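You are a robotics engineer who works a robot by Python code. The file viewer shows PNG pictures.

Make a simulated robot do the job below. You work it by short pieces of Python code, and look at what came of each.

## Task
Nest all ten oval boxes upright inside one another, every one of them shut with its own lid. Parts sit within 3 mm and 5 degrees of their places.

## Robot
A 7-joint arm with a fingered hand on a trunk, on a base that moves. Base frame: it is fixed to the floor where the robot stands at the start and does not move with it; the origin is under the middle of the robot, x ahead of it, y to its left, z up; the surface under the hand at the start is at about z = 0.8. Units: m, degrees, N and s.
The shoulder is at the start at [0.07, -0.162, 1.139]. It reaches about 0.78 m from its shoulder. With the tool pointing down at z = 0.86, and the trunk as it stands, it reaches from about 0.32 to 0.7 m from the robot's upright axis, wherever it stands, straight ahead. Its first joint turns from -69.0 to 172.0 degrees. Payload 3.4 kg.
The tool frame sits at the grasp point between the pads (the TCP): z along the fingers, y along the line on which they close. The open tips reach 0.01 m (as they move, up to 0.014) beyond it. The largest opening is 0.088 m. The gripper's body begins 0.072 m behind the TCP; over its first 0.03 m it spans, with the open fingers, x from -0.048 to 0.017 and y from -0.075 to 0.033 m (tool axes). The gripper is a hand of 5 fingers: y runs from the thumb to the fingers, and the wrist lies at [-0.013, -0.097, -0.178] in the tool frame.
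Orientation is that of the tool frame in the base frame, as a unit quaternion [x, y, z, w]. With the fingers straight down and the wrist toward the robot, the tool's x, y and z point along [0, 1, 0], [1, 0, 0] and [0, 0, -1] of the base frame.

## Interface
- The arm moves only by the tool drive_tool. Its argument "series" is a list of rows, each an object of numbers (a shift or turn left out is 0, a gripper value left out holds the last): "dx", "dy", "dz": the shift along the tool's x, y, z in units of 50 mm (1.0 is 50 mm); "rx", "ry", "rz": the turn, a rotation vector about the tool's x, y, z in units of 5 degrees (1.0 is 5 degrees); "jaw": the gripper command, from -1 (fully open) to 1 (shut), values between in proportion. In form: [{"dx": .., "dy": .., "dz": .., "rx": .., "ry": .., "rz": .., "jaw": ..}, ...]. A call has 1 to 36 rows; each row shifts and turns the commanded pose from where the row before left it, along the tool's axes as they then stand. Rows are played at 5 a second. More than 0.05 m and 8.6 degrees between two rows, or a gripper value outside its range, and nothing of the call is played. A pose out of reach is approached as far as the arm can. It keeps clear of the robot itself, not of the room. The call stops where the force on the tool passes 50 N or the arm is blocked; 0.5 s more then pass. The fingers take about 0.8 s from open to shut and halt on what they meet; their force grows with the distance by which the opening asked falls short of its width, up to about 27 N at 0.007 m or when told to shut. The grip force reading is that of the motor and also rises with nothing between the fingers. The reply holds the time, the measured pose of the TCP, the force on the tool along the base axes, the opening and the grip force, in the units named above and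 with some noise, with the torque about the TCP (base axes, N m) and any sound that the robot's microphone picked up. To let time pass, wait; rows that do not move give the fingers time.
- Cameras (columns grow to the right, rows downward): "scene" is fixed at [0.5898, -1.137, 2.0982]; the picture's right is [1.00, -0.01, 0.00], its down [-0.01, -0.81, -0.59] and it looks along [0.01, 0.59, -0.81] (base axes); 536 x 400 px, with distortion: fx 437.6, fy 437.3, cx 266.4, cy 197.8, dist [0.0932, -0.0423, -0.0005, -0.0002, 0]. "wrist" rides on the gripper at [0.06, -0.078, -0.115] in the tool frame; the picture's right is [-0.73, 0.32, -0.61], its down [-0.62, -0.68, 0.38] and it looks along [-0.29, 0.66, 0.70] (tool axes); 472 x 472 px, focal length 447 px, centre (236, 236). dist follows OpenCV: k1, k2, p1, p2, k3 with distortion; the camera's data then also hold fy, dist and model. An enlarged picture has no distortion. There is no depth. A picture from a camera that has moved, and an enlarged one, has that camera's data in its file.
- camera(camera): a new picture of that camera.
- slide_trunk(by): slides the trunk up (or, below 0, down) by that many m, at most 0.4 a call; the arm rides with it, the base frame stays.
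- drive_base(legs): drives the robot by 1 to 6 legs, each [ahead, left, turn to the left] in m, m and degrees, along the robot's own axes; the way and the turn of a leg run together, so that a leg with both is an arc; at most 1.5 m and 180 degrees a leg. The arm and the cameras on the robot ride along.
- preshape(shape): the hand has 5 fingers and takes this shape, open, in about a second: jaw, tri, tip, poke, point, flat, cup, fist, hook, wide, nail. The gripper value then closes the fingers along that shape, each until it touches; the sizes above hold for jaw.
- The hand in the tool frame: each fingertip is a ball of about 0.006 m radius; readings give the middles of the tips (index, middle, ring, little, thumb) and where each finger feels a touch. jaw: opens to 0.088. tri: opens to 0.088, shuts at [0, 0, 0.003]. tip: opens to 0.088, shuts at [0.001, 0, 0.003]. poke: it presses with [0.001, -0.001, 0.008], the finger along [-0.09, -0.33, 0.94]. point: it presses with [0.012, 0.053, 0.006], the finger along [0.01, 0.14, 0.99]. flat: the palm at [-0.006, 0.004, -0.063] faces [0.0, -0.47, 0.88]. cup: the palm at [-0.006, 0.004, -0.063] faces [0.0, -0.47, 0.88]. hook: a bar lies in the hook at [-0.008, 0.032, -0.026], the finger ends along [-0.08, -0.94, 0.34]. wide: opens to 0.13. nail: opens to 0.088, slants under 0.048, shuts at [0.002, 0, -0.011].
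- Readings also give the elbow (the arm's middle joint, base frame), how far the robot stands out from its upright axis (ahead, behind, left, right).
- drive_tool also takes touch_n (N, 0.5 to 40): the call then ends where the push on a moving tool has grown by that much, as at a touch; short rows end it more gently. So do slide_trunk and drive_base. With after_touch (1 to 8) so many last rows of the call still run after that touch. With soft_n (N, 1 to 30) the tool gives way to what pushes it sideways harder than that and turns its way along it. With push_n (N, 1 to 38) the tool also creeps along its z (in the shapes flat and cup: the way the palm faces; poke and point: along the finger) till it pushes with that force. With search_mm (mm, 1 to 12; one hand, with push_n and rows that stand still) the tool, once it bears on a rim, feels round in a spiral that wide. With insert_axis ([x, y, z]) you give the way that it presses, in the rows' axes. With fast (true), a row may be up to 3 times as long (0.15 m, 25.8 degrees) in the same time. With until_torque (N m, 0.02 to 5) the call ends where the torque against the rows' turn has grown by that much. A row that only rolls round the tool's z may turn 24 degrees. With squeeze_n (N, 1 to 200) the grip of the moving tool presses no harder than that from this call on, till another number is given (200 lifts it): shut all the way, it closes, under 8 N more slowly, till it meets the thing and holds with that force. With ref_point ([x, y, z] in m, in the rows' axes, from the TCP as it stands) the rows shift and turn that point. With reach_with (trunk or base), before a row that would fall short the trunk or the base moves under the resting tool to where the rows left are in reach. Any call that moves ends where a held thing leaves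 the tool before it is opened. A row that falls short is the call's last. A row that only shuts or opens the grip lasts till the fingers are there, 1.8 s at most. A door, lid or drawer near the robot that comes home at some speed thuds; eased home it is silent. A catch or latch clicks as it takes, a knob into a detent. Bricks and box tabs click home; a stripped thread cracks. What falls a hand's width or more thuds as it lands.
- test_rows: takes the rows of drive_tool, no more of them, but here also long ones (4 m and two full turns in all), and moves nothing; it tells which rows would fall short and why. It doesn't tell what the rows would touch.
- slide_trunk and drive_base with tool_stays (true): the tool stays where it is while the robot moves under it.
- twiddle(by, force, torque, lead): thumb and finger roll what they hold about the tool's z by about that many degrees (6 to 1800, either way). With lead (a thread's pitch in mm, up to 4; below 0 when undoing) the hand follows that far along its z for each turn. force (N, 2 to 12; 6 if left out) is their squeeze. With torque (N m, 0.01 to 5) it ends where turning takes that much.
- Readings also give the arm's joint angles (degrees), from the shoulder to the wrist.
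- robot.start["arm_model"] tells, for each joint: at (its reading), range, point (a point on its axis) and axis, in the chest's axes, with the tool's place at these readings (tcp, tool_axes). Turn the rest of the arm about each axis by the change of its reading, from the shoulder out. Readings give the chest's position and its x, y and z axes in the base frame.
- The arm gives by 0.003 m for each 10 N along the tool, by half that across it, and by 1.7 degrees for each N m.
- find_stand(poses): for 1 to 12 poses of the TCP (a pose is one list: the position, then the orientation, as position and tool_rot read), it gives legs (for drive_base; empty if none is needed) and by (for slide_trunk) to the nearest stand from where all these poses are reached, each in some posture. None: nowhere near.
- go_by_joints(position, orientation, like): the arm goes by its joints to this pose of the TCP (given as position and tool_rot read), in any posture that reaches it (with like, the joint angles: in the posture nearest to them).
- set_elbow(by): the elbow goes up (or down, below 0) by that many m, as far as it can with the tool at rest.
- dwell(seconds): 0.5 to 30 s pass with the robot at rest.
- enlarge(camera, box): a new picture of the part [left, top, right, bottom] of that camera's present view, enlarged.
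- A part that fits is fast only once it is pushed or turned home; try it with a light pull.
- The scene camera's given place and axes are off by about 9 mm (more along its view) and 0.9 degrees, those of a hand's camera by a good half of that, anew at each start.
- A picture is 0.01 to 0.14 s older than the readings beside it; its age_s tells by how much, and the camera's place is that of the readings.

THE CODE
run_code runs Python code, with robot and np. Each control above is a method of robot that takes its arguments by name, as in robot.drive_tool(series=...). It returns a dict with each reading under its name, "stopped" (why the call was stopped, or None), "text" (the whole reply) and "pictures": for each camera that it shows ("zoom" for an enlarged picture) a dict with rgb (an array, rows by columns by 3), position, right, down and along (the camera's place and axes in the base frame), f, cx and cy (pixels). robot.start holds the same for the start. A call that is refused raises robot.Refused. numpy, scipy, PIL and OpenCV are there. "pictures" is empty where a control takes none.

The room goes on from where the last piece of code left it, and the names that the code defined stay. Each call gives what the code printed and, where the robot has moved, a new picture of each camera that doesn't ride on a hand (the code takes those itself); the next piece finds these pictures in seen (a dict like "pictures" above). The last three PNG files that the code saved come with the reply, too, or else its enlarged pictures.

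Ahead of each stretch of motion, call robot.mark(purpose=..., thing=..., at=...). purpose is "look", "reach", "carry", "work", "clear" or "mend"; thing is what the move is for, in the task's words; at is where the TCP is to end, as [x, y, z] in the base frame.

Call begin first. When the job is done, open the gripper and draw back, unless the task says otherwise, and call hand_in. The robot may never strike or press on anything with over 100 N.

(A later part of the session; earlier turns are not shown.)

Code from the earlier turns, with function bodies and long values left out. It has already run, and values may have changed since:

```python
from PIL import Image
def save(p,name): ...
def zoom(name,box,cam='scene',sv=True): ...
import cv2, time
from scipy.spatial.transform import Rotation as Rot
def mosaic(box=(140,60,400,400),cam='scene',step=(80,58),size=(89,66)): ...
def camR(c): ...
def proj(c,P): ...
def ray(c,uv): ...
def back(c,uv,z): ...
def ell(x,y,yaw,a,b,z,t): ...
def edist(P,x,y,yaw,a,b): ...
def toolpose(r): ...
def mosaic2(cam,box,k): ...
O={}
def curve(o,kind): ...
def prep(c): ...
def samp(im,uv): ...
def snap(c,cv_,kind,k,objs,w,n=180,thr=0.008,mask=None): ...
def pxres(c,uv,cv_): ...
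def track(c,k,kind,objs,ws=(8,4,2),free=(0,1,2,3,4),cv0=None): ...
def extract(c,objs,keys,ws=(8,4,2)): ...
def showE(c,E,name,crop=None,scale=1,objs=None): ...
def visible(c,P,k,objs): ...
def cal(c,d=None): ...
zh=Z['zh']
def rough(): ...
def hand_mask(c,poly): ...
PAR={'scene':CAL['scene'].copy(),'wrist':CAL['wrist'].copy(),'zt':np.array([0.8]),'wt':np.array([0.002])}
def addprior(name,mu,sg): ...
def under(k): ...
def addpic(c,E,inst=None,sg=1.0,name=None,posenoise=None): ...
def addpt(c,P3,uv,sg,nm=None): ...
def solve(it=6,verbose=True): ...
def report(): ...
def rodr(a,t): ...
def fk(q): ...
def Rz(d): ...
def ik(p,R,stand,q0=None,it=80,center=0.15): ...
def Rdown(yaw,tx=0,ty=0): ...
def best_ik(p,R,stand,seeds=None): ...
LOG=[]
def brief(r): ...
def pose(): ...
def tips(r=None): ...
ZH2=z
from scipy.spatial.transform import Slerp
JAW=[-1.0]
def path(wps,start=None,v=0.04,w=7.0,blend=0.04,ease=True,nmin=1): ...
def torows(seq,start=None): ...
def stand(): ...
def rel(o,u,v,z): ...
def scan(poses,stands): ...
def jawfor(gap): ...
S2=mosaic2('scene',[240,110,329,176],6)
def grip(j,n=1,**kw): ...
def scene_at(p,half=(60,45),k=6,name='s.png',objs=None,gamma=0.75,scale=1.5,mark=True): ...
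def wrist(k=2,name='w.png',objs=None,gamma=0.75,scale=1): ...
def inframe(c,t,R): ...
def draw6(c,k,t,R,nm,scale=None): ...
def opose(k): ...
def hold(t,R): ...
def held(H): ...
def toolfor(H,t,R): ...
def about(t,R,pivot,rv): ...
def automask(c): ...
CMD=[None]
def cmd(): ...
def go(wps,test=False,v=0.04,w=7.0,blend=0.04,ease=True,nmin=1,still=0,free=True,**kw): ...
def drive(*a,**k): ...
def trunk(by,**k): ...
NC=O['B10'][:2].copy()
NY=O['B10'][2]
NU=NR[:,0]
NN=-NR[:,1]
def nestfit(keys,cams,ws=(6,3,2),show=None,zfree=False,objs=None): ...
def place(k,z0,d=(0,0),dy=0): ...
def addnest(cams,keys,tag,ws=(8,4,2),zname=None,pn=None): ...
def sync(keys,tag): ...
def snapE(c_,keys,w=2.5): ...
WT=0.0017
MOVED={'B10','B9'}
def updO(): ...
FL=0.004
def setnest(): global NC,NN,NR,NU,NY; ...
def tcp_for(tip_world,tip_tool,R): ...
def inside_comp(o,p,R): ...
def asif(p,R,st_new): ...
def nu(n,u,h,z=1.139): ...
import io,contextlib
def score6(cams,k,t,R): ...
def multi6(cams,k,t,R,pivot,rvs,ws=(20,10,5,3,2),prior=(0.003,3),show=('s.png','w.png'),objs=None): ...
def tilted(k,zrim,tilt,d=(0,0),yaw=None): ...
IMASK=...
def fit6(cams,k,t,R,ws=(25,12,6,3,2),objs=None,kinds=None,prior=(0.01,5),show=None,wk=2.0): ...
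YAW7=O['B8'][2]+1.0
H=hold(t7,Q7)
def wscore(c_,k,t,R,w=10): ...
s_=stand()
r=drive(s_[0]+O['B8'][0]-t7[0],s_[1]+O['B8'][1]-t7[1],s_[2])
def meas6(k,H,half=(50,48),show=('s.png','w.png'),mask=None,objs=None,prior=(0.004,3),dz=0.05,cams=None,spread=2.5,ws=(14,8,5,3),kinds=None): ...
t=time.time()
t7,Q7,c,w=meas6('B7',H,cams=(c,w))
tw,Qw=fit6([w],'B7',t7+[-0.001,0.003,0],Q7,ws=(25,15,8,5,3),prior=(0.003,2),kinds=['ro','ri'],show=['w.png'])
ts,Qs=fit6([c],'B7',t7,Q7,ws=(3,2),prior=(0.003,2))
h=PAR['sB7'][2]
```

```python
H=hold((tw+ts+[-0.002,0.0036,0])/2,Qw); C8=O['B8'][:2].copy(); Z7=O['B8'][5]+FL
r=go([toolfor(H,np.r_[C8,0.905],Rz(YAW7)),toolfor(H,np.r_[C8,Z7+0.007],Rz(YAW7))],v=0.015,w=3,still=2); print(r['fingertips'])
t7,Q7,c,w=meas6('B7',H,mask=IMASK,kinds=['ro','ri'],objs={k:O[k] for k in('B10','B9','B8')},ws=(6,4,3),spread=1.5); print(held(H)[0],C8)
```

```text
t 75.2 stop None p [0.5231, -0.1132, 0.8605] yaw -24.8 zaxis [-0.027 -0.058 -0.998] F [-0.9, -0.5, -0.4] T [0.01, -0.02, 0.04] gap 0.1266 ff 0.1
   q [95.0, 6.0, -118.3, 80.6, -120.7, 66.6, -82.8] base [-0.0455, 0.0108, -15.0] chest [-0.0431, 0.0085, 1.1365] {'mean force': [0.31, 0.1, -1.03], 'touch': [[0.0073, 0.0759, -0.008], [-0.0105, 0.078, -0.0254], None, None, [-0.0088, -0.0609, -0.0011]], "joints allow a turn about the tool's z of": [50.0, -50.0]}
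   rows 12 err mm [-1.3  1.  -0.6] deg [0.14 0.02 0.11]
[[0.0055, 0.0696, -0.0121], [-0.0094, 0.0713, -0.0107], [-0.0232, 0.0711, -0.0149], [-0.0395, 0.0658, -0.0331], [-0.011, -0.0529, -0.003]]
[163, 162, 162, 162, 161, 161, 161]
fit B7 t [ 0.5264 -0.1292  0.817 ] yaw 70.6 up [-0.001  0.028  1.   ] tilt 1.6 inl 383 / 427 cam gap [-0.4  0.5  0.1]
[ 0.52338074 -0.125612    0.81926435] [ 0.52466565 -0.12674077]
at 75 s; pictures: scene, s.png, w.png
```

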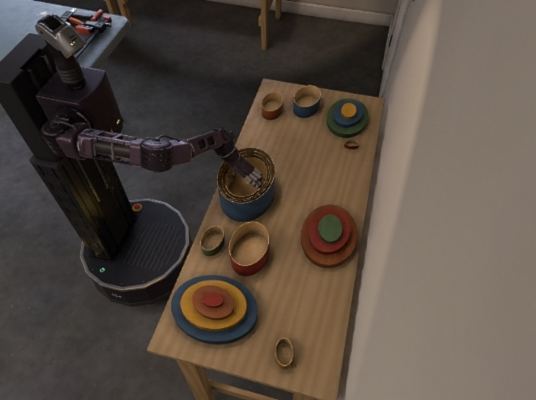

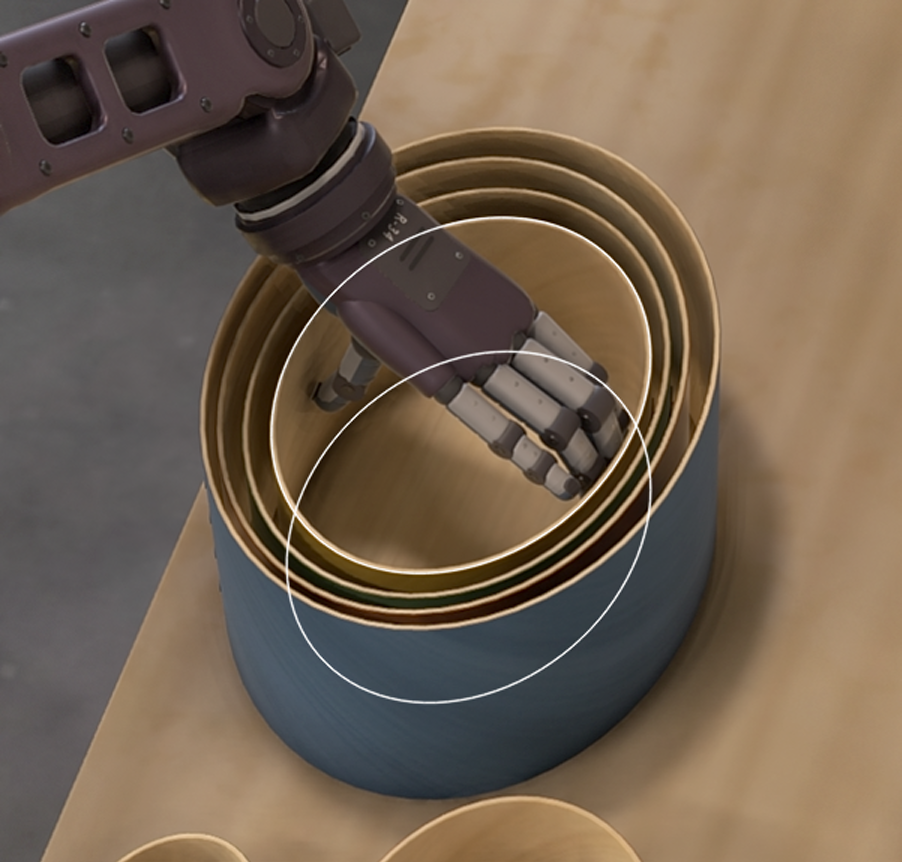

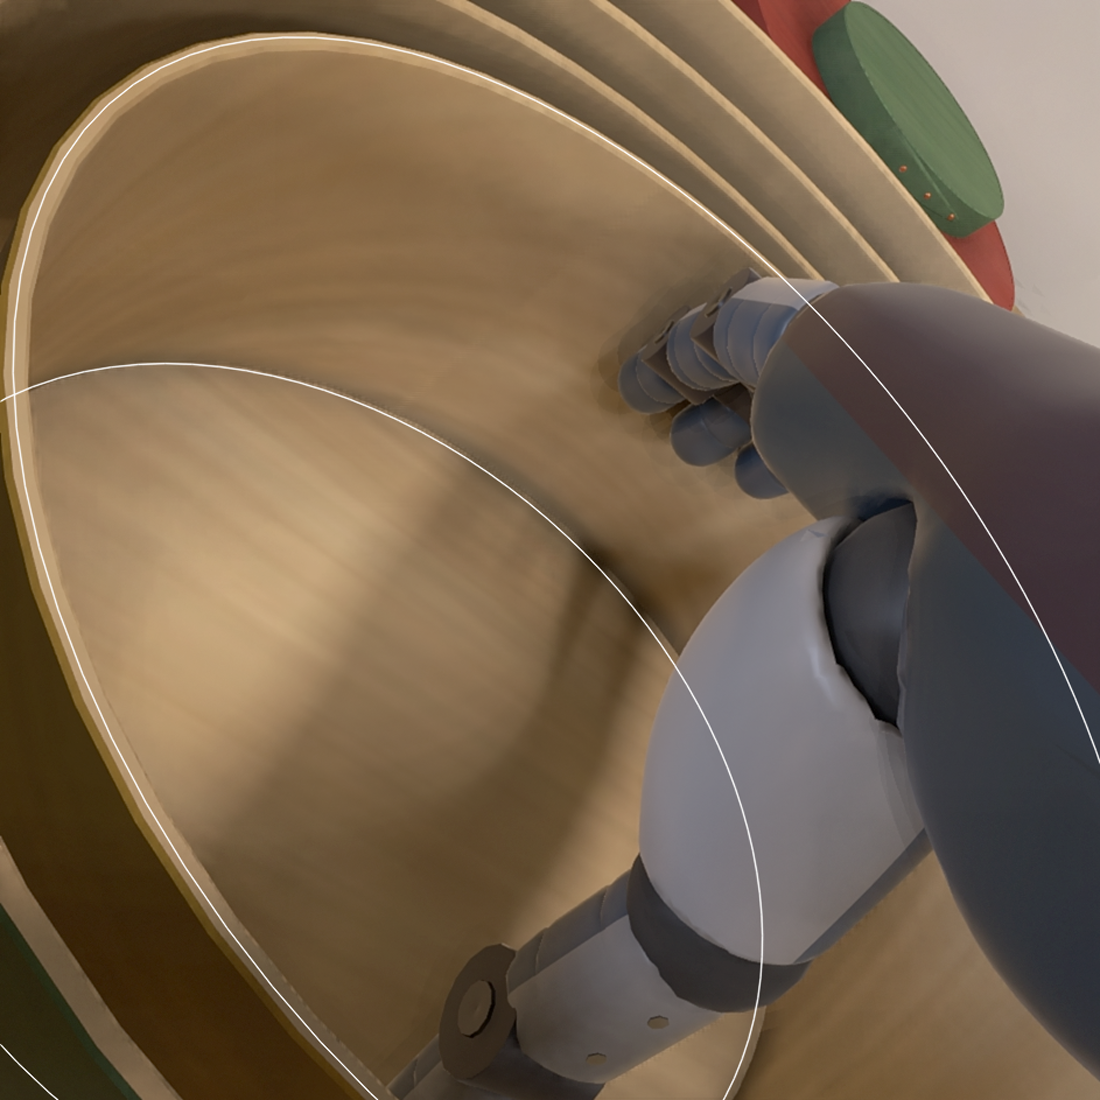

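```python
p,R=cmd(); top=t7+Q7[:,2]*PAR['sB7'][2]
p2,R2=about(p,R,top,np.radians([0,0,YAW7-70.6])); p2=p2+np.r_[C8-top[:2],0]*0.9
r=go([(p2+[0,0,-0.002],R2),(p2+[0,0,-0.0052],R2)],v=0.003,still=2,free=False)
a,b,h=PAR['sB7']; O['B7']=np.r_[C8,YAW7,a,b,Z7,Z7+h]
NEST=['B10','B9','B8','B7']
def checknest(last=1,keys=None,show='s.png',ws=(5,3,2)):
    c=scene_at(np.r_[NC,0.89],half=(40,40),name=None); keys=keys or NEST
    with contextlib.redirect_stdout(io.StringIO()):
        nestfit(keys[:-last] if last else keys,[c],ws=(3,2),objs=keys)
        if last: nestfit(keys[-last:],[c],ws=ws,objs=keys)
    nestfit(keys,[c],ws=(2,),show=[show]); return c
c=checknest()
```

```text
t 76.8 stop None p [0.5215, -0.1138, 0.8557] yaw -23.1 zaxis [-0.03  -0.056 -0.998] F [-0.9, 0.3, 2.0] T [0.1, 0.14, 0.01] gap 0.127 ff 0.1
   q [94.7, 6.5, -118.6, 81.2, -121.3, 65.4, -83.7] base [-0.0455, 0.0108, -15.0] chest [-0.0432, 0.0087, 1.1365] {'mean force': [0.23, -0.19, 1.1], 'touch': [[0.0094, 0.0757, -0.0089], [-0.0092, 0.0783, -0.0249], None, None, [-0.0073, -0.0604, -0.0017]], "joints allow a turn about the tool's z of": [50.0, -50.0]}
   rows 6 err mm [-0.3 -0.1  0.1] deg [ 0.22  0.29 -0.11]
B10 along 0.0 far 0.0 mm yaw -0.0 ztop 0.9144 inl 328 / 335
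B9 along -0.3 far -3.1 mm yaw -1.3 ztop 0.9080 inl 325 / 328
B8 along 0.3 far -2.3 mm yaw -4.0 ztop 0.9017 inl 338 / 342
B7 along -0.2 far -1.8 mm yaw -3.1 ztop 0.8955 inl 313 / 315
at 77 s; pictures: scene, s.png
```

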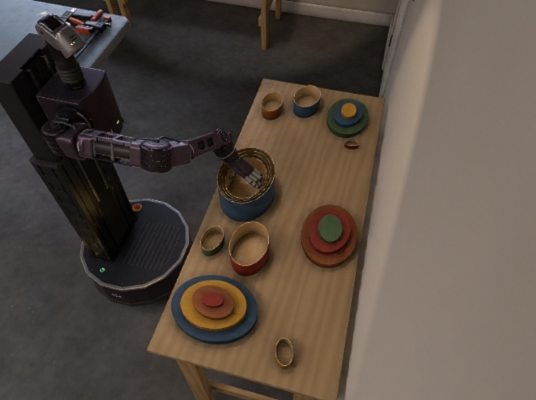

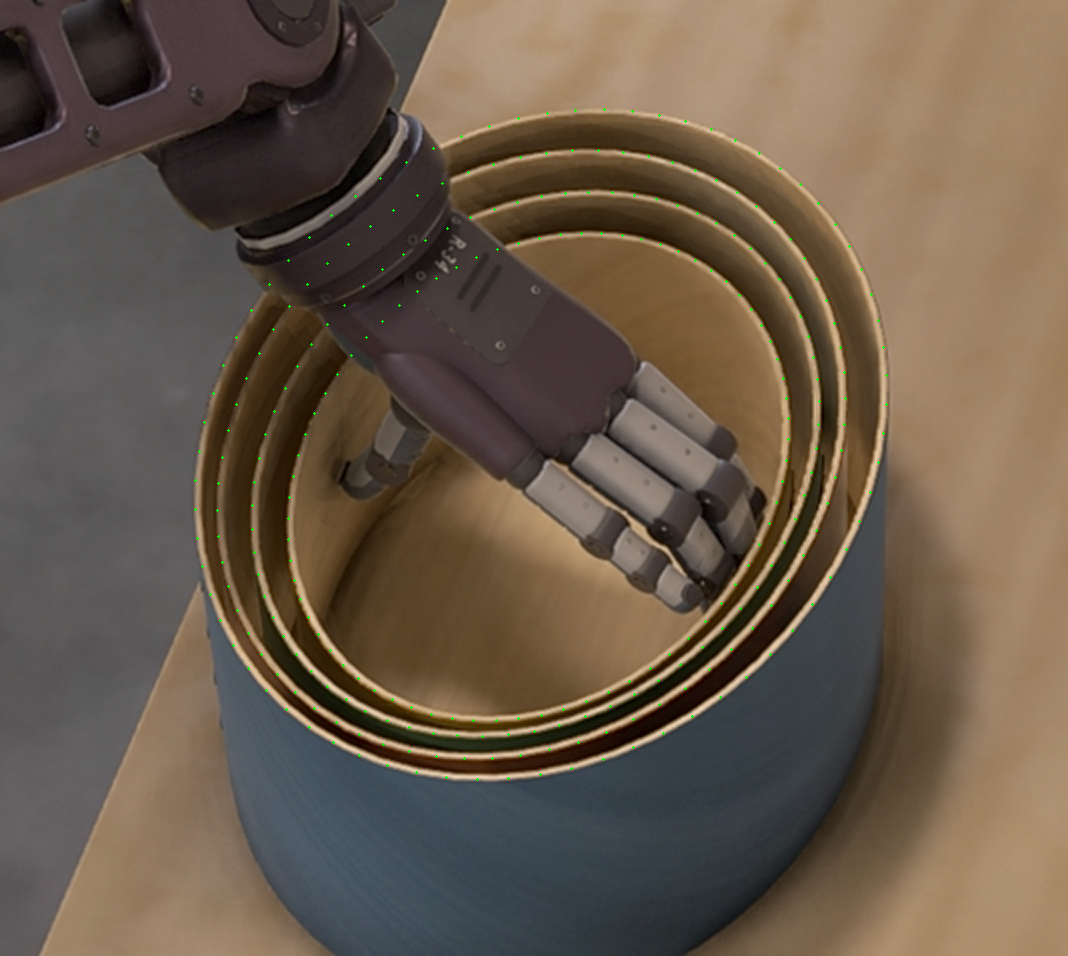

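```python
tgt=np.r_[C8,YAW7]; p,R=cmd(); pr=rel(tgt,0.007,0.0015,O['B7'][6]-0.0365); Rr=Rdown(YAW7-90); print(p,pr)
robot.mark(purpose='clear',thing='yellow box 7',at=pr.tolist())
seq=[(p+(pr-p)*s_,Slerp([0,1],Rot.from_matrix(np.array([R,Rr])))(s_).as_matrix(),jawfor(g_)) for s_,g_ in((.25,.1255),(.5,.121),(.75,.1165),(1,.112),(1,.104),(1,.095),(1,.095))]
def play(seq,**kw):
    r=robot.drive_tool(series=torows(seq,cmd()),**kw); brief(r); JAW[0]=seq[-1][2]; CMD[0]=(seq[-1][0],seq[-1][1]) if not r['stopped'] else None; print('   tips',r['fingertips']); return r
r=play(seq); c=checknest(ws=(7,4,2))
```

```text
[ 0.52183639 -0.11365978  0.85559506] [ 0.52533926 -0.11961363  0.8590165 ]
t 78.1 stop stopped in row 4: the held thing left the tool; the commanded pose is now the measured one p [0.5264, -0.1173, 0.8583] yaw -19.2 zaxis [-0.005 -0.021 -1.   ] F [-0.5, 1.4, -0.5] T [-0.01, 0.0, -0.01] gap 0.0725 ff 25.5
   q [94.8, 9.5, -118.4, 83.1, -123.3, 60.9, -85.6] base [-0.0455, 0.0108, -15.0] chest [-0.0434, 0.01, 1.1364] {"joints allow a turn about the tool's z of": [60.0, -40.0], 'stopped in row 4': 'the held thing left the tool; the commanded pose is now the measured one'}
   tips [[0.0047, 0.0414, 0.0012], [-0.0082, 0.0515, -0.0026], [-0.0232, 0.0629, -0.0084], [-0.036, 0.059, -0.0251], [0.0013, -0.0209, 0.0027]]
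B10 along 0.0 far 0.0 mm yaw -0.0 ztop 0.9144 inl 330 / 339
B9 along -0.1 far -2.9 mm yaw -1.2 ztop 0.9080 inl 323 / 326
B8 along 0.9 far -1.9 mm yaw -4.2 ztop 0.9017 inl 334 / 342
B7 along 2.0 far -0.2 mm yaw -4.7 ztop 0.8955 inl 315 / 321
at 79 s; pictures: scene, s.png
```

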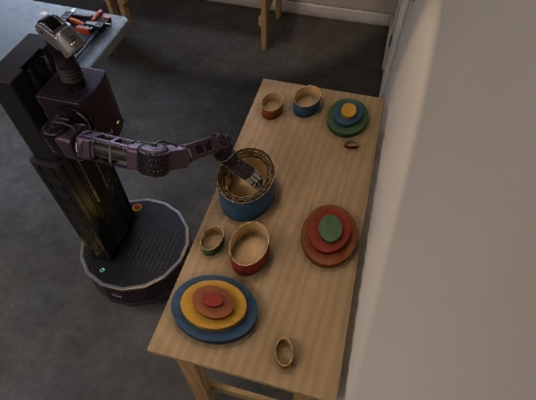

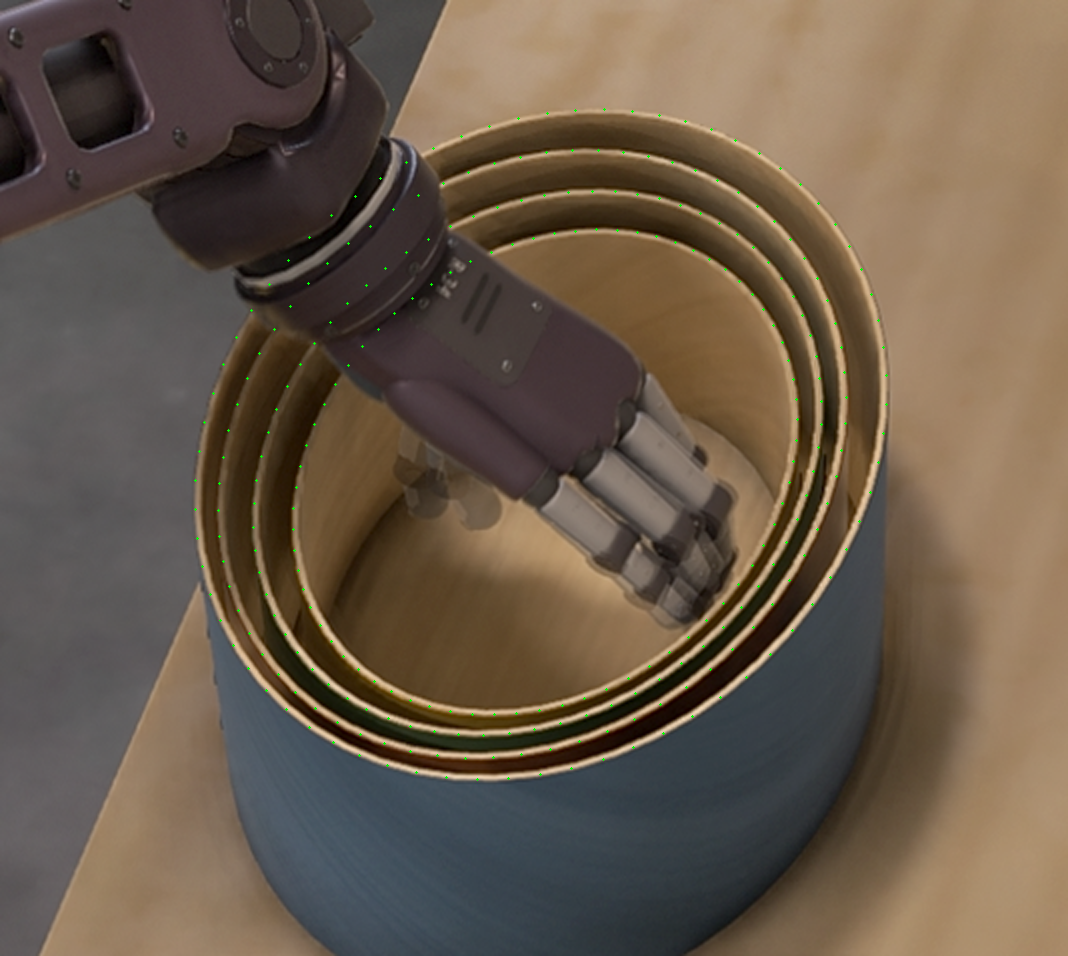

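```python
def wallpt(o,u,side,inner=True):
    """point of the wall at u along, side=+1 near, -1 far; and outward normal"""
    a,b=o[3]-WT*inner,o[4]-WT*inner; v=side*b*np.sqrt(1-(u/a)**2); n=np.array([u/a**2,v/b**2,0]); n/=np.linalg.norm(n)
    return rel(o,u,v,o[6]),Rz(o[2])@n
P,n=wallpt(O['B9'],-0.062,-1); Rp=Rdown(-22); th=np.array([0,-0.0265,0.0025])
c0=P-n*0.0063+[0,0,0.003]; c1=c0+NU*0.0022+NN*0.0043
A=[c0-n*0.004+[0,0,0.02]-Rp@th,c0-n*0.003-Rp@th,c0-Rp@th,c1-Rp@th]; p,R=cmd(); print(p,A)
JAW[0]=jawfor(0.06)
WP=[(p+[0,0,0.075],R,jawfor(0.05)),(A[0]+[0,0,0.006],Rp,jawfor(0.04)),(A[1],Rp)]
go(WP+[(A[3],Rp)],test=True,v=0.025,blend=0.012)
robot.mark(purpose='mend',thing='orange box 9',at=A[3].tolist())
r=go(WP,v=0.025,blend=0.012,still=2); print(r['fingertips'],r.get('touch'),np.round((tips()[4]-(c0-n*0.003))*1000,1))
```

```text
[ 0.5264 -0.1173  0.8583] [array([ 0.59596023, -0.2103778 ,  0.93351192]), array([ 0.59671534, -0.21103339,  0.91351192]), array([ 0.59898069, -0.21300017,  0.91351192]), array([ 0.60369757, -0.21196045,  0.91351192])]
11 every row is in reach
t 81.5 stop None p [0.5965, -0.2127, 0.9144] yaw -21.9 zaxis [ 0.001  0.003 -1.   ] F [-0.7, 1.6, -0.6] T [-0.04, -0.01, -0.02] gap 0.0396 ff 0.0
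   q [95.7, 12.7, -113.2, 60.2, -108.7, 54.1, -113.3] base [-0.0455, 0.0108, -15.0] chest [-0.0432, 0.008, 1.1379] {'mean force': [-0.05, -0.47, -0.26], "joints allow a turn about the tool's z of": [40.0, -30.0]}
   rows 13 err mm [-0.2 -1.7  0.9] deg [ 0.16 -0.03  0.14]
[[0.0048, 0.0258, 0.0023], [-0.0088, 0.0259, 0.0028], [-0.0231, 0.026, -0.0001], [-0.0364, 0.0285, -0.0101], [-0.0001, -0.0258, 0.0014]] None [ 0.4 -2.1  2. ]
at 82 s; pictures: scene
```

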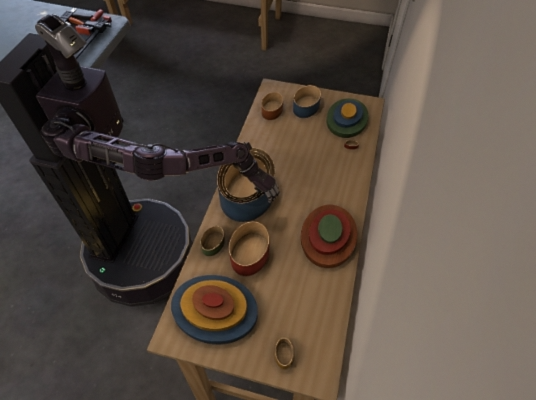

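```python
dz=np.array([0,0.0006,-0.001])
r=go([(A[2]+dz,Rp),(A[3]+dz,Rp)],v=0.0018,blend=0.001,still=2,free=False,ease=False); c=checknest(last=0)
```

```text
t 83.0 stop None p [0.6014, -0.2124, 0.9114] yaw -21.9 zaxis [-0.001  0.004 -1.   ] F [-0.4, 0.8, 1.2] T [0.03, 0.03, 0.01] gap 0.0404 ff 0.1
   q [94.8, 11.2, -112.8, 56.8, -107.8, 53.7, -115.4] base [-0.0455, 0.0108, -15.0] chest [-0.0434, 0.0081, 1.1379] {'mean force': [-0.98, 0.86, -0.02], 'touch': [None, None, None, None, [-0.0029, -0.0222, 0.0036]], "joints allow a turn about the tool's z of": [40.0, -30.0]}
   rows 7 err mm [-2.3 -1.  -1.1] deg [0.25 0.03 0.14]
B10 along -0.0 far 0.0 mm yaw -0.1 ztop 0.9144 inl 258 / 262
B9 along -0.1 far -3.1 mm yaw -1.3 ztop 0.9080 inl 261 / 265
B8 along 0.9 far -2.0 mm yaw -4.3 ztop 0.9017 inl 259 / 266
B7 along 1.5 far -3.6 mm yaw -3.8 ztop 0.8955 inl 221 / 235
at 83 s; pictures: scene, s.png
```

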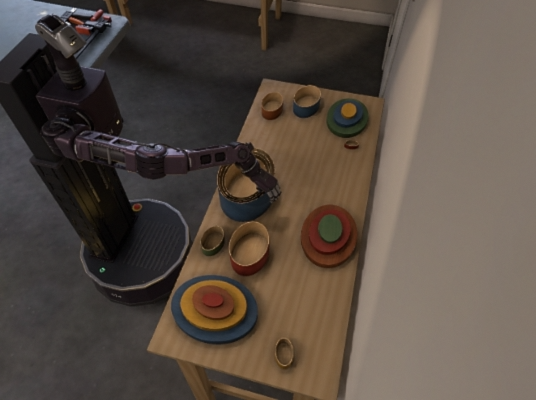

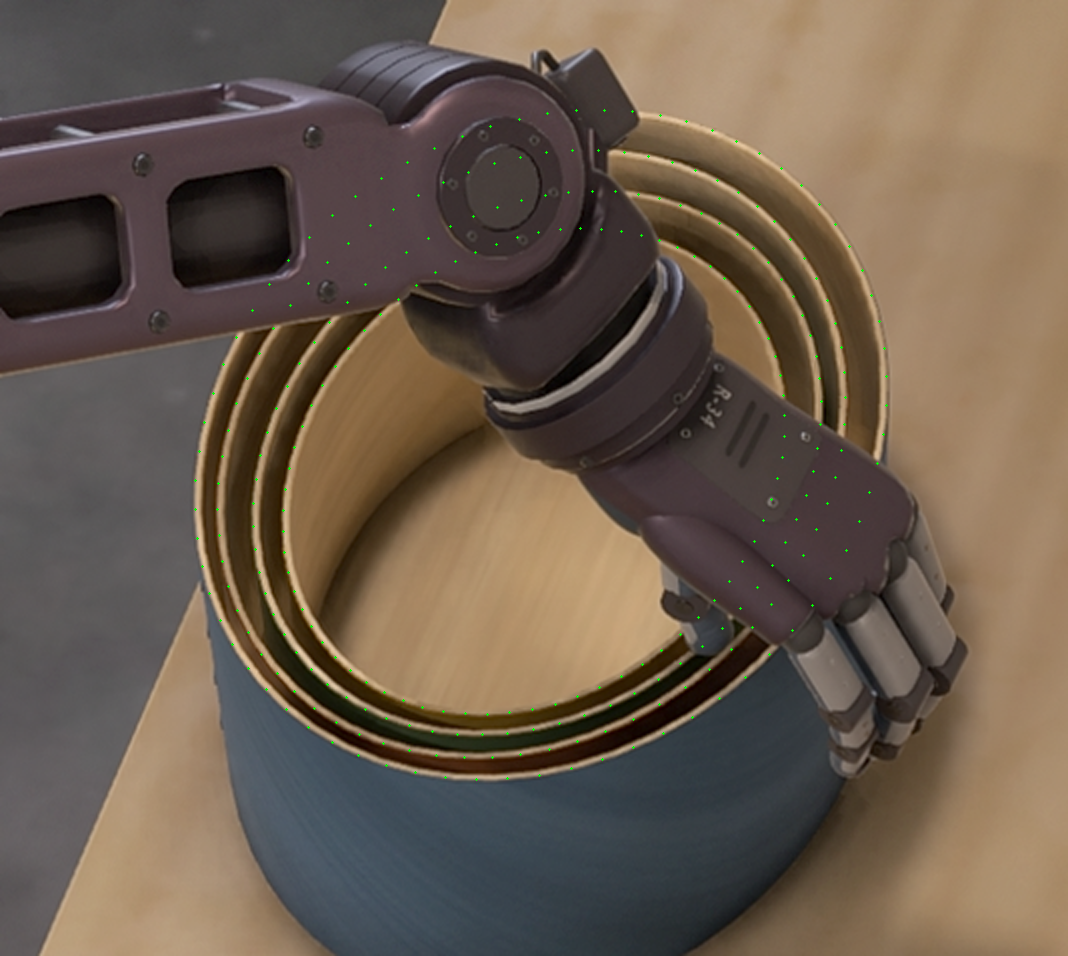

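```python
p,R=cmd(); r=go([(p+NU*0.0015+NN*0.0035,R)],v=0.0012,still=2,free=False,ease=False); c=checknest(last=0,ws=(4,2))
```

```text
t 84.3 stop None p [0.6044, -0.2116, 0.9113] yaw -21.9 zaxis [-0.001  0.004 -1.   ] F [-0.9, 0.6, 0.4] T [0.0, 0.01, -0.02] gap 0.0394 ff 0.0
   q [94.4, 10.4, -112.5, 54.9, -107.2, 53.5, -116.6] base [-0.0455, 0.0108, -15.0] chest [-0.0435, 0.0082, 1.1379] {'mean force': [-0.65, 0.58, -0.15], 'touch': [None, None, None, None, [-0.0016, -0.0207, 0.0041]], "joints allow a turn about the tool's z of": [40.0, -30.0]}
   rows 6 err mm [-3.1 -0.8 -1.2] deg [0.25 0.03 0.14]
B10 along -0.4 far 1.1 mm yaw 0.2 ztop 0.9144 inl 254 / 263
B9 along -1.3 far -0.3 mm yaw -0.4 ztop 0.9080 inl 262 / 264
B8 along -0.2 far 0.7 mm yaw -3.3 ztop 0.9017 inl 250 / 262
B7 along 0.4 far -1.0 mm yaw -2.9 ztop 0.8955 inl 211 / 225
at 84 s; pictures: scene, s.png
```

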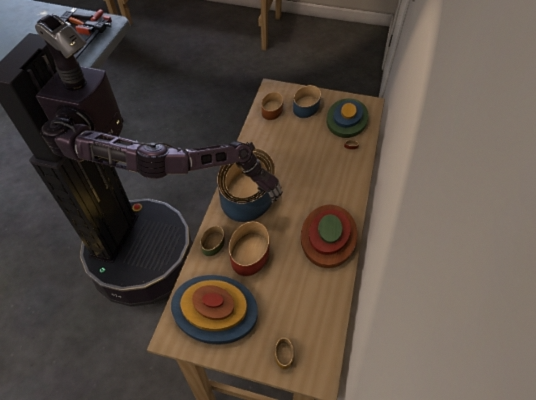

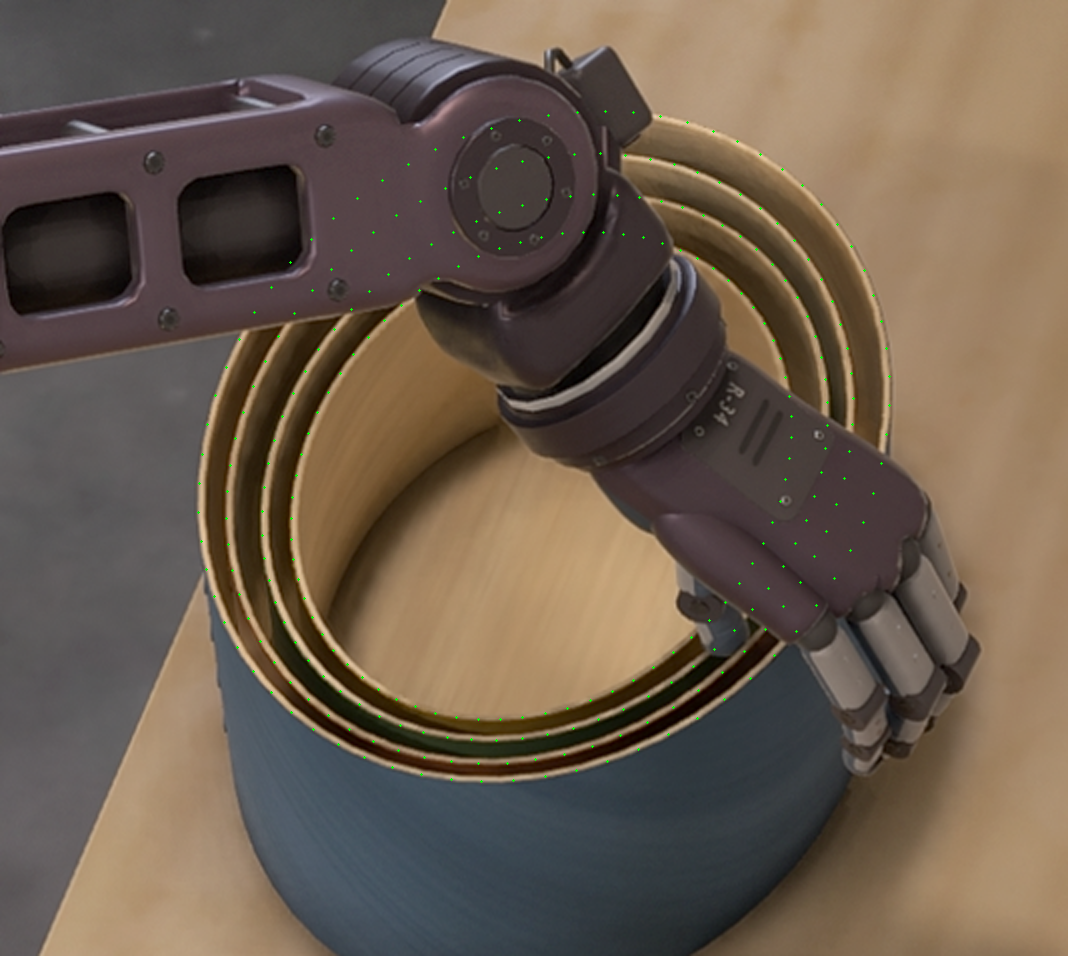

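```python
p,R=cmd(); r=go([(p+NU*0.0015+NN*0.0015,R)],v=0.0011,still=1,free=False,ease=False); c=checknest(last=0,ws=(4,2)); setnest()
def offsets():
    prev=None
    for k in NEST:
        d=O[k][:2]-NC; s_='%s abs %.1f %.1f yaw %.1f'%(k,d@NU[:2]*1e3,d@NN[:2]*1e3,(O[k][2]-NY+90)%180-90)
        if prev: d=O[k][:2]-O[prev][:2]; s_+='  rel %.1f %.1f |%.1f| yaw %.1f'%(d@NU[:2]*1e3,d@NN[:2]*1e3,np.linalg.norm(d)*1e3,(O[k][2]-O[prev][2]+90)%180-90)
        print(s_); prev=k
offsets()
```

```text
t 85.3 stop None p [0.6074, -0.209, 0.9106] yaw -21.9 zaxis [-0.001  0.004 -1.   ] F [-1.9, -0.5, -0.5] T [-0.05, 0.0, -0.01] gap 0.0399 ff 0.0
   q [94.1, 9.8, -112.4, 53.9, -107.0, 53.4, -117.1] base [-0.0455, 0.0107, -15.0] chest [-0.0434, 0.0081, 1.1379] {'touch': [None, None, None, None, [-0.0007, -0.0212, 0.0029]], "joints allow a turn about the tool's z of": [40.0, -30.0]}
   rows 3 err mm [-1.9  0.7 -1.9] deg [0.25 0.03 0.14]
B10 along -0.5 far 1.7 mm yaw 0.4 ztop 0.9144 inl 249 / 257
B9 along -1.7 far 1.1 mm yaw 0.1 ztop 0.9080 inl 257 / 263
B8 along -0.5 far 1.9 mm yaw -2.9 ztop 0.9017 inl 253 / 261
B7 along 0.1 far 0.2 mm yaw -2.5 ztop 0.8955 inl 211 / 222
B10 abs 0.0 0.0 yaw 0.0
B9 abs -1.3 -0.6 yaw -0.3  rel -1.3 -0.6 |1.4| yaw -0.3
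B8 abs -0.1 0.2 yaw -3.3  rel 1.2 0.9 |1.5| yaw -3.0
B7 abs 0.5 -1.4 yaw -2.8  rel 0.6 -1.7 |1.8| yaw 0.5
at 85 s; pictures: scene, s.png
```

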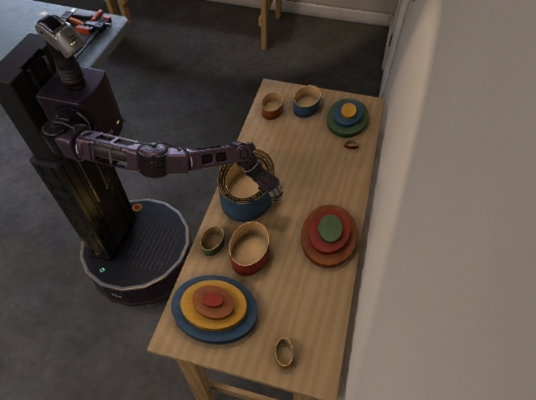

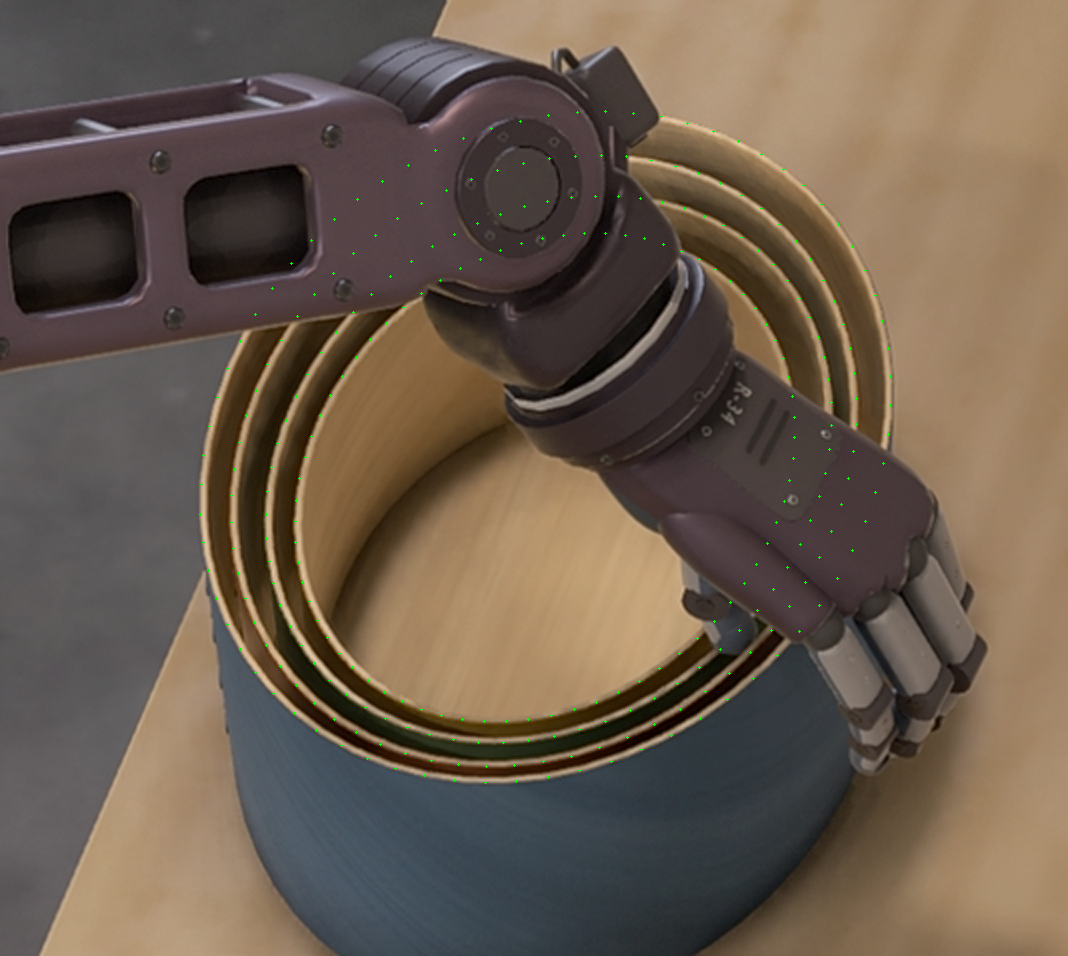

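```python
def crop(c,ctr,half,sc):
    u,v=ctr; im=c['rgb']; M=np.array([[sc,0,-(u-half)*sc],[0,sc,-(v-half)*sc]]); out=cv2.warpAffine(im,M,(int(2*half*sc),)*2,flags=cv2.INTER_CUBIC); return (255*(out/255.)**0.5).astype(np.uint8),M
ims=[]
for c_,r_ in((zh,robot.start),(ZH2,LOG[0]),(S2,LOG[1])):
    cc=cal(c_); T=tips(r_); u=proj(cc,T[4])[0]; im,M=crop(cc,u+[10,-25],55,5); p,R=toolpose(r_); tt=np.array(r_['fingertips'][4])
    for y in np.arange(-0.08,0.001,0.01):
        for z in np.arange(-0.06,0.011,0.01):
            q=M@np.r_[proj(cc,p+R@[0,y,z])[0],1]; cv2.circle(im,(int(q[0]),int(q[1])),2,(0,255,0) if abs(z)>1e-4 and abs(y+0.05)>1e-4 else (255,255,0),-1)
    q=M@np.r_[u,1]; cv2.circle(im,(int(q[0]),int(q[1])),4,(255,0,0),-1); ims.append(im); print(tt)
Image.fromarray(np.hstack(ims)).save('t.png')
```

```text
[ 0.     -0.0508  0.0004]
[-0.001  -0.0702 -0.0122]
[ 0.     -0.0289  0.0022]
at 85 s; pictures: t.png
```

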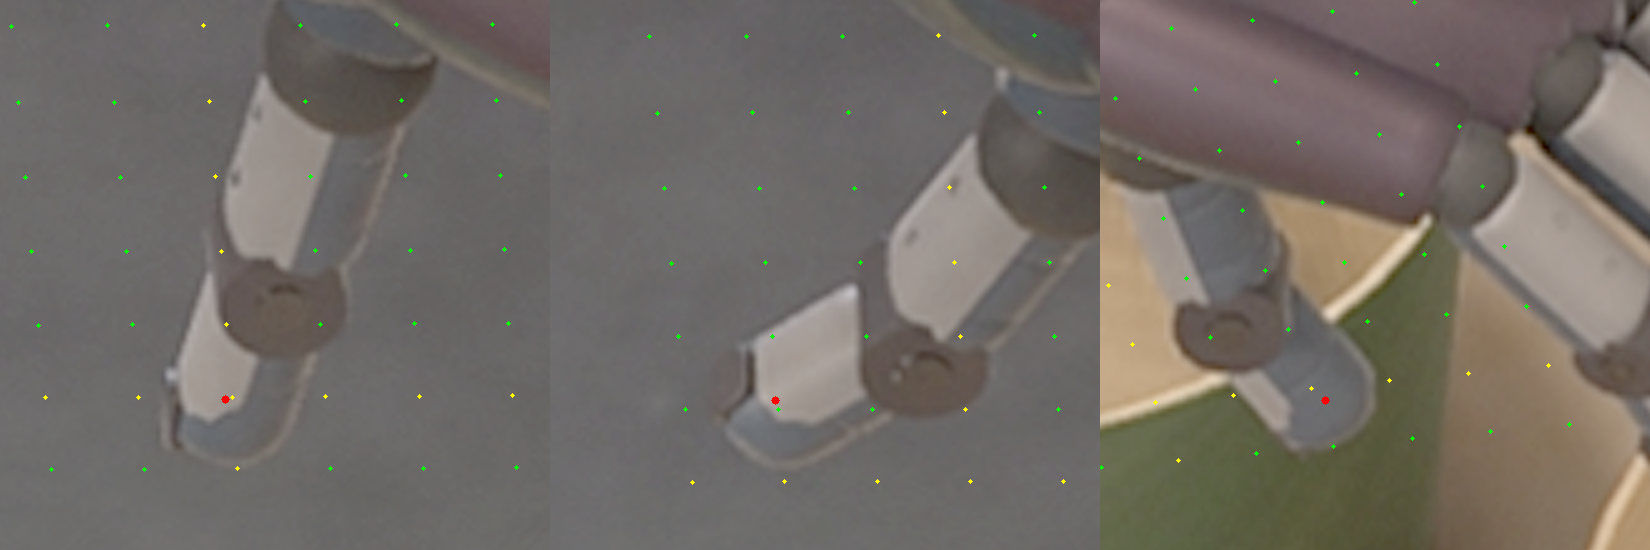

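```python
o=O['B6']; g6=rel(o,0.008,0.0015,o[6]-0.028); R6=Rdown(o[2]-90); p,R=cmd()
robot.mark(purpose='reach',thing='red box 6',at=g6.tolist())
WP=[(p-n*0.005+[0,0,0.006],R,JAW[0]),(p-n*0.005+[0,0,0.035],R,JAW[0]),(g6+[0,0.0,0.095],R6,jawfor(0.076)),(g6,R6)]
go(WP,test=True,v=0.03,blend=0.025); r=go(WP,v=0.03,blend=0.025,still=1)
r=grip(jawfor(0.103),n=2); MOVED.add('B6')
w=wrist(objs={'B6':O['B6']})
```

```text
13 every row is in reach
t 88.4 stop None p [0.5387, -0.3787, 0.8437] yaw -16.4 zaxis [-0.003 -0.002 -1.   ] F [0.0, 0.4, -0.4] T [-0.03, 0.01, 0.01] gap 0.0781 ff 0.0
   q [88.1, 34.8, -113.6, 63.5, -108.3, 37.3, -133.6] base [-0.0455, 0.0108, -15.0] chest [-0.045, 0.0082, 1.1393] {"joints allow a turn about the tool's z of": [70.0, -10.0]}
   rows 14 err mm [-2.3  0.4 -1.1] deg [-0.14  0.18  0.3 ]
t 89.7 stop None p [0.5402, -0.3796, 0.8432] yaw -16.4 zaxis [-0.003 -0.002 -1.   ] F [-0.8, 0.7, -1.7] T [0.02, 0.0, -0.01] gap 0.1069 ff 17.5
   q [88.0, 34.6, -113.6, 63.2, -108.1, 37.3, -133.8] base [-0.0455, 0.0108, -15.0] chest [-0.0449, 0.0081, 1.1393] {'mean force': [-0.08, 0.1, -0.04], 'touch': [None, [-0.0105, 0.065, -0.014], [-0.0241, 0.0627, -0.0184], [-0.0403, 0.0592, -0.0193], [0.001, -0.0553, 0.0039]], "joints allow a turn about the tool's z of": [70.0, -10.0]}
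   tips [[0.0053, 0.0552, -0.0007], [-0.0096, 0.0524, 0.0003], [-0.0232, 0.0572, -0.004], [-0.0355, 0.0551, -0.0196], [-0.0004, -0.0475, 0.001]]
at 90 s; pictures: scene, w.png
```

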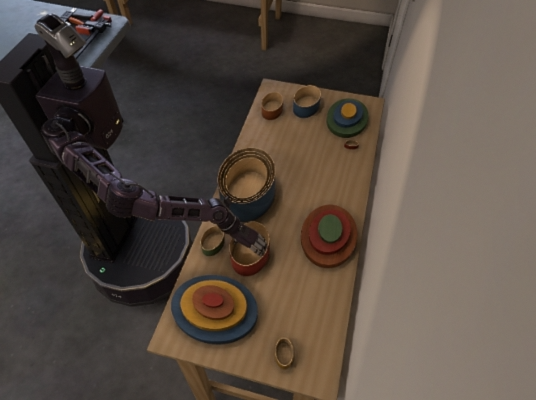

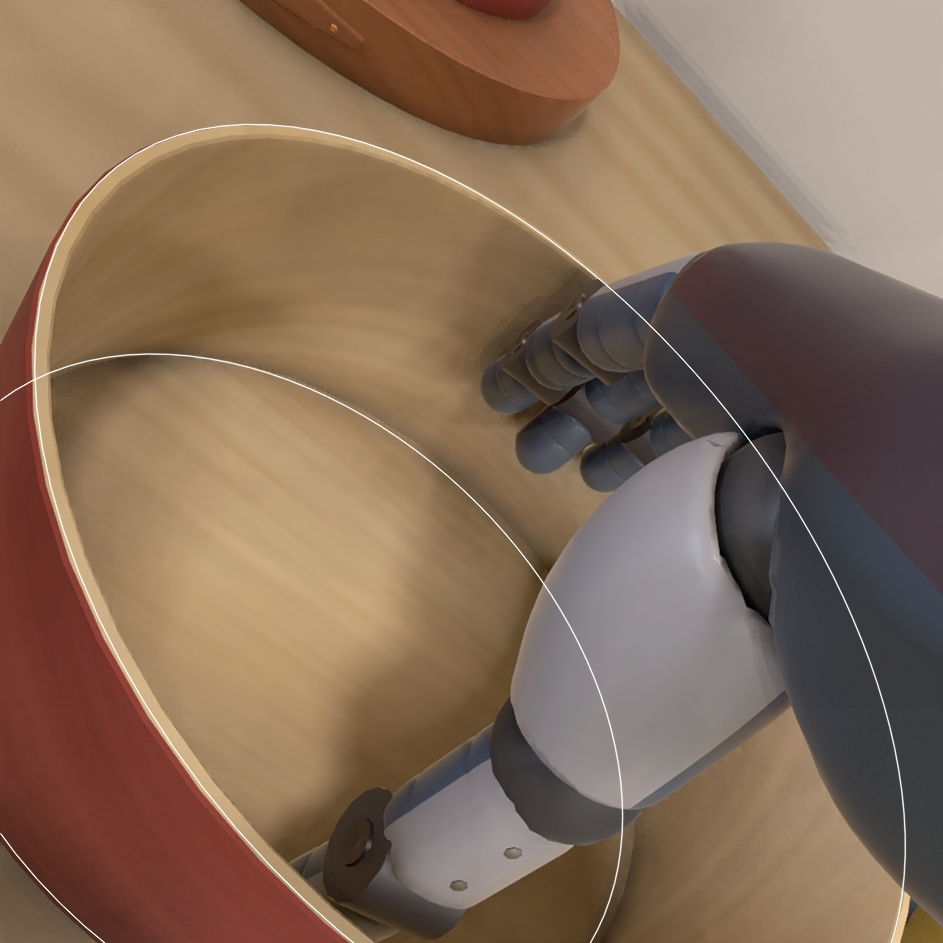

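```python
H=hold(*opose('B6')); robot.mark(purpose='carry',thing='red box 6',at=np.r_[NC,0.862].tolist())
p,R=cmd(); r=go([(p+[0,0,0.03],R)],v=0.008,still=2); print(r['fingertips'])
IMASK=hand_mask(w,[(470,380),(600,270),(750,230),(943,280),(943,943),(790,720),(640,830),(560,870),(450,943),(280,900),(330,790),(490,720),(560,520),(500,470)])
t6,Q6,c,w=meas6('B6',H,mask=IMASK,half=(42,40),spread=2); print(held(H)[0])
```

```text
t 90.5 stop stopped in row 2: the held thing left the tool; the commanded pose is now the measured one p [0.5387, -0.3805, 0.8453] yaw -16.6 zaxis [ 0.002 -0.006 -1.   ] F [-0.3, 0.8, 2.4] T [-0.09, -0.13, -0.01] gap 0.1025 ff 0.2
   q [88.2, 34.8, -113.5, 63.5, -108.5, 37.3, -133.4] base [-0.0455, 0.0108, -15.0] chest [-0.0455, 0.0085, 1.1394] {'touch': [[0.0073, 0.0622, 0.0032], [-0.0088, 0.0646, -0.0125], [-0.0247, 0.0626, -0.0183], [-0.0394, 0.0591, -0.018], [0.0022, -0.0555, -0.0011]], "joints allow a turn about the tool's z of": [70.0, -10.0], 'stopped in row 2': 'the held thing left the tool; the commanded pose is now the measured one'}
   rows 8 err mm [ -2.3  -1.4 -29.5] deg [-0.28 -0.21 -0.01]
[[0.0053, 0.0552, -0.0007], [-0.0097, 0.0514, 0.0009], [-0.023, 0.0569, -0.0031], [-0.0362, 0.0535, -0.0216], [-0.0017, -0.0494, -0.0001]]
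[192, 191, 191, 191, 191, 190, 190]
fit B6 t [ 0.5397 -0.3871  0.8012] yaw 75.0 up [ 0.012 -0.009  1.   ] tilt 0.8 inl 496 / 537 cam gap [-0.1  0.5  0.1]
[ 0.53886595 -0.3882634   0.80263541]
at 91 s; pictures: scene, s.png, w.png
```

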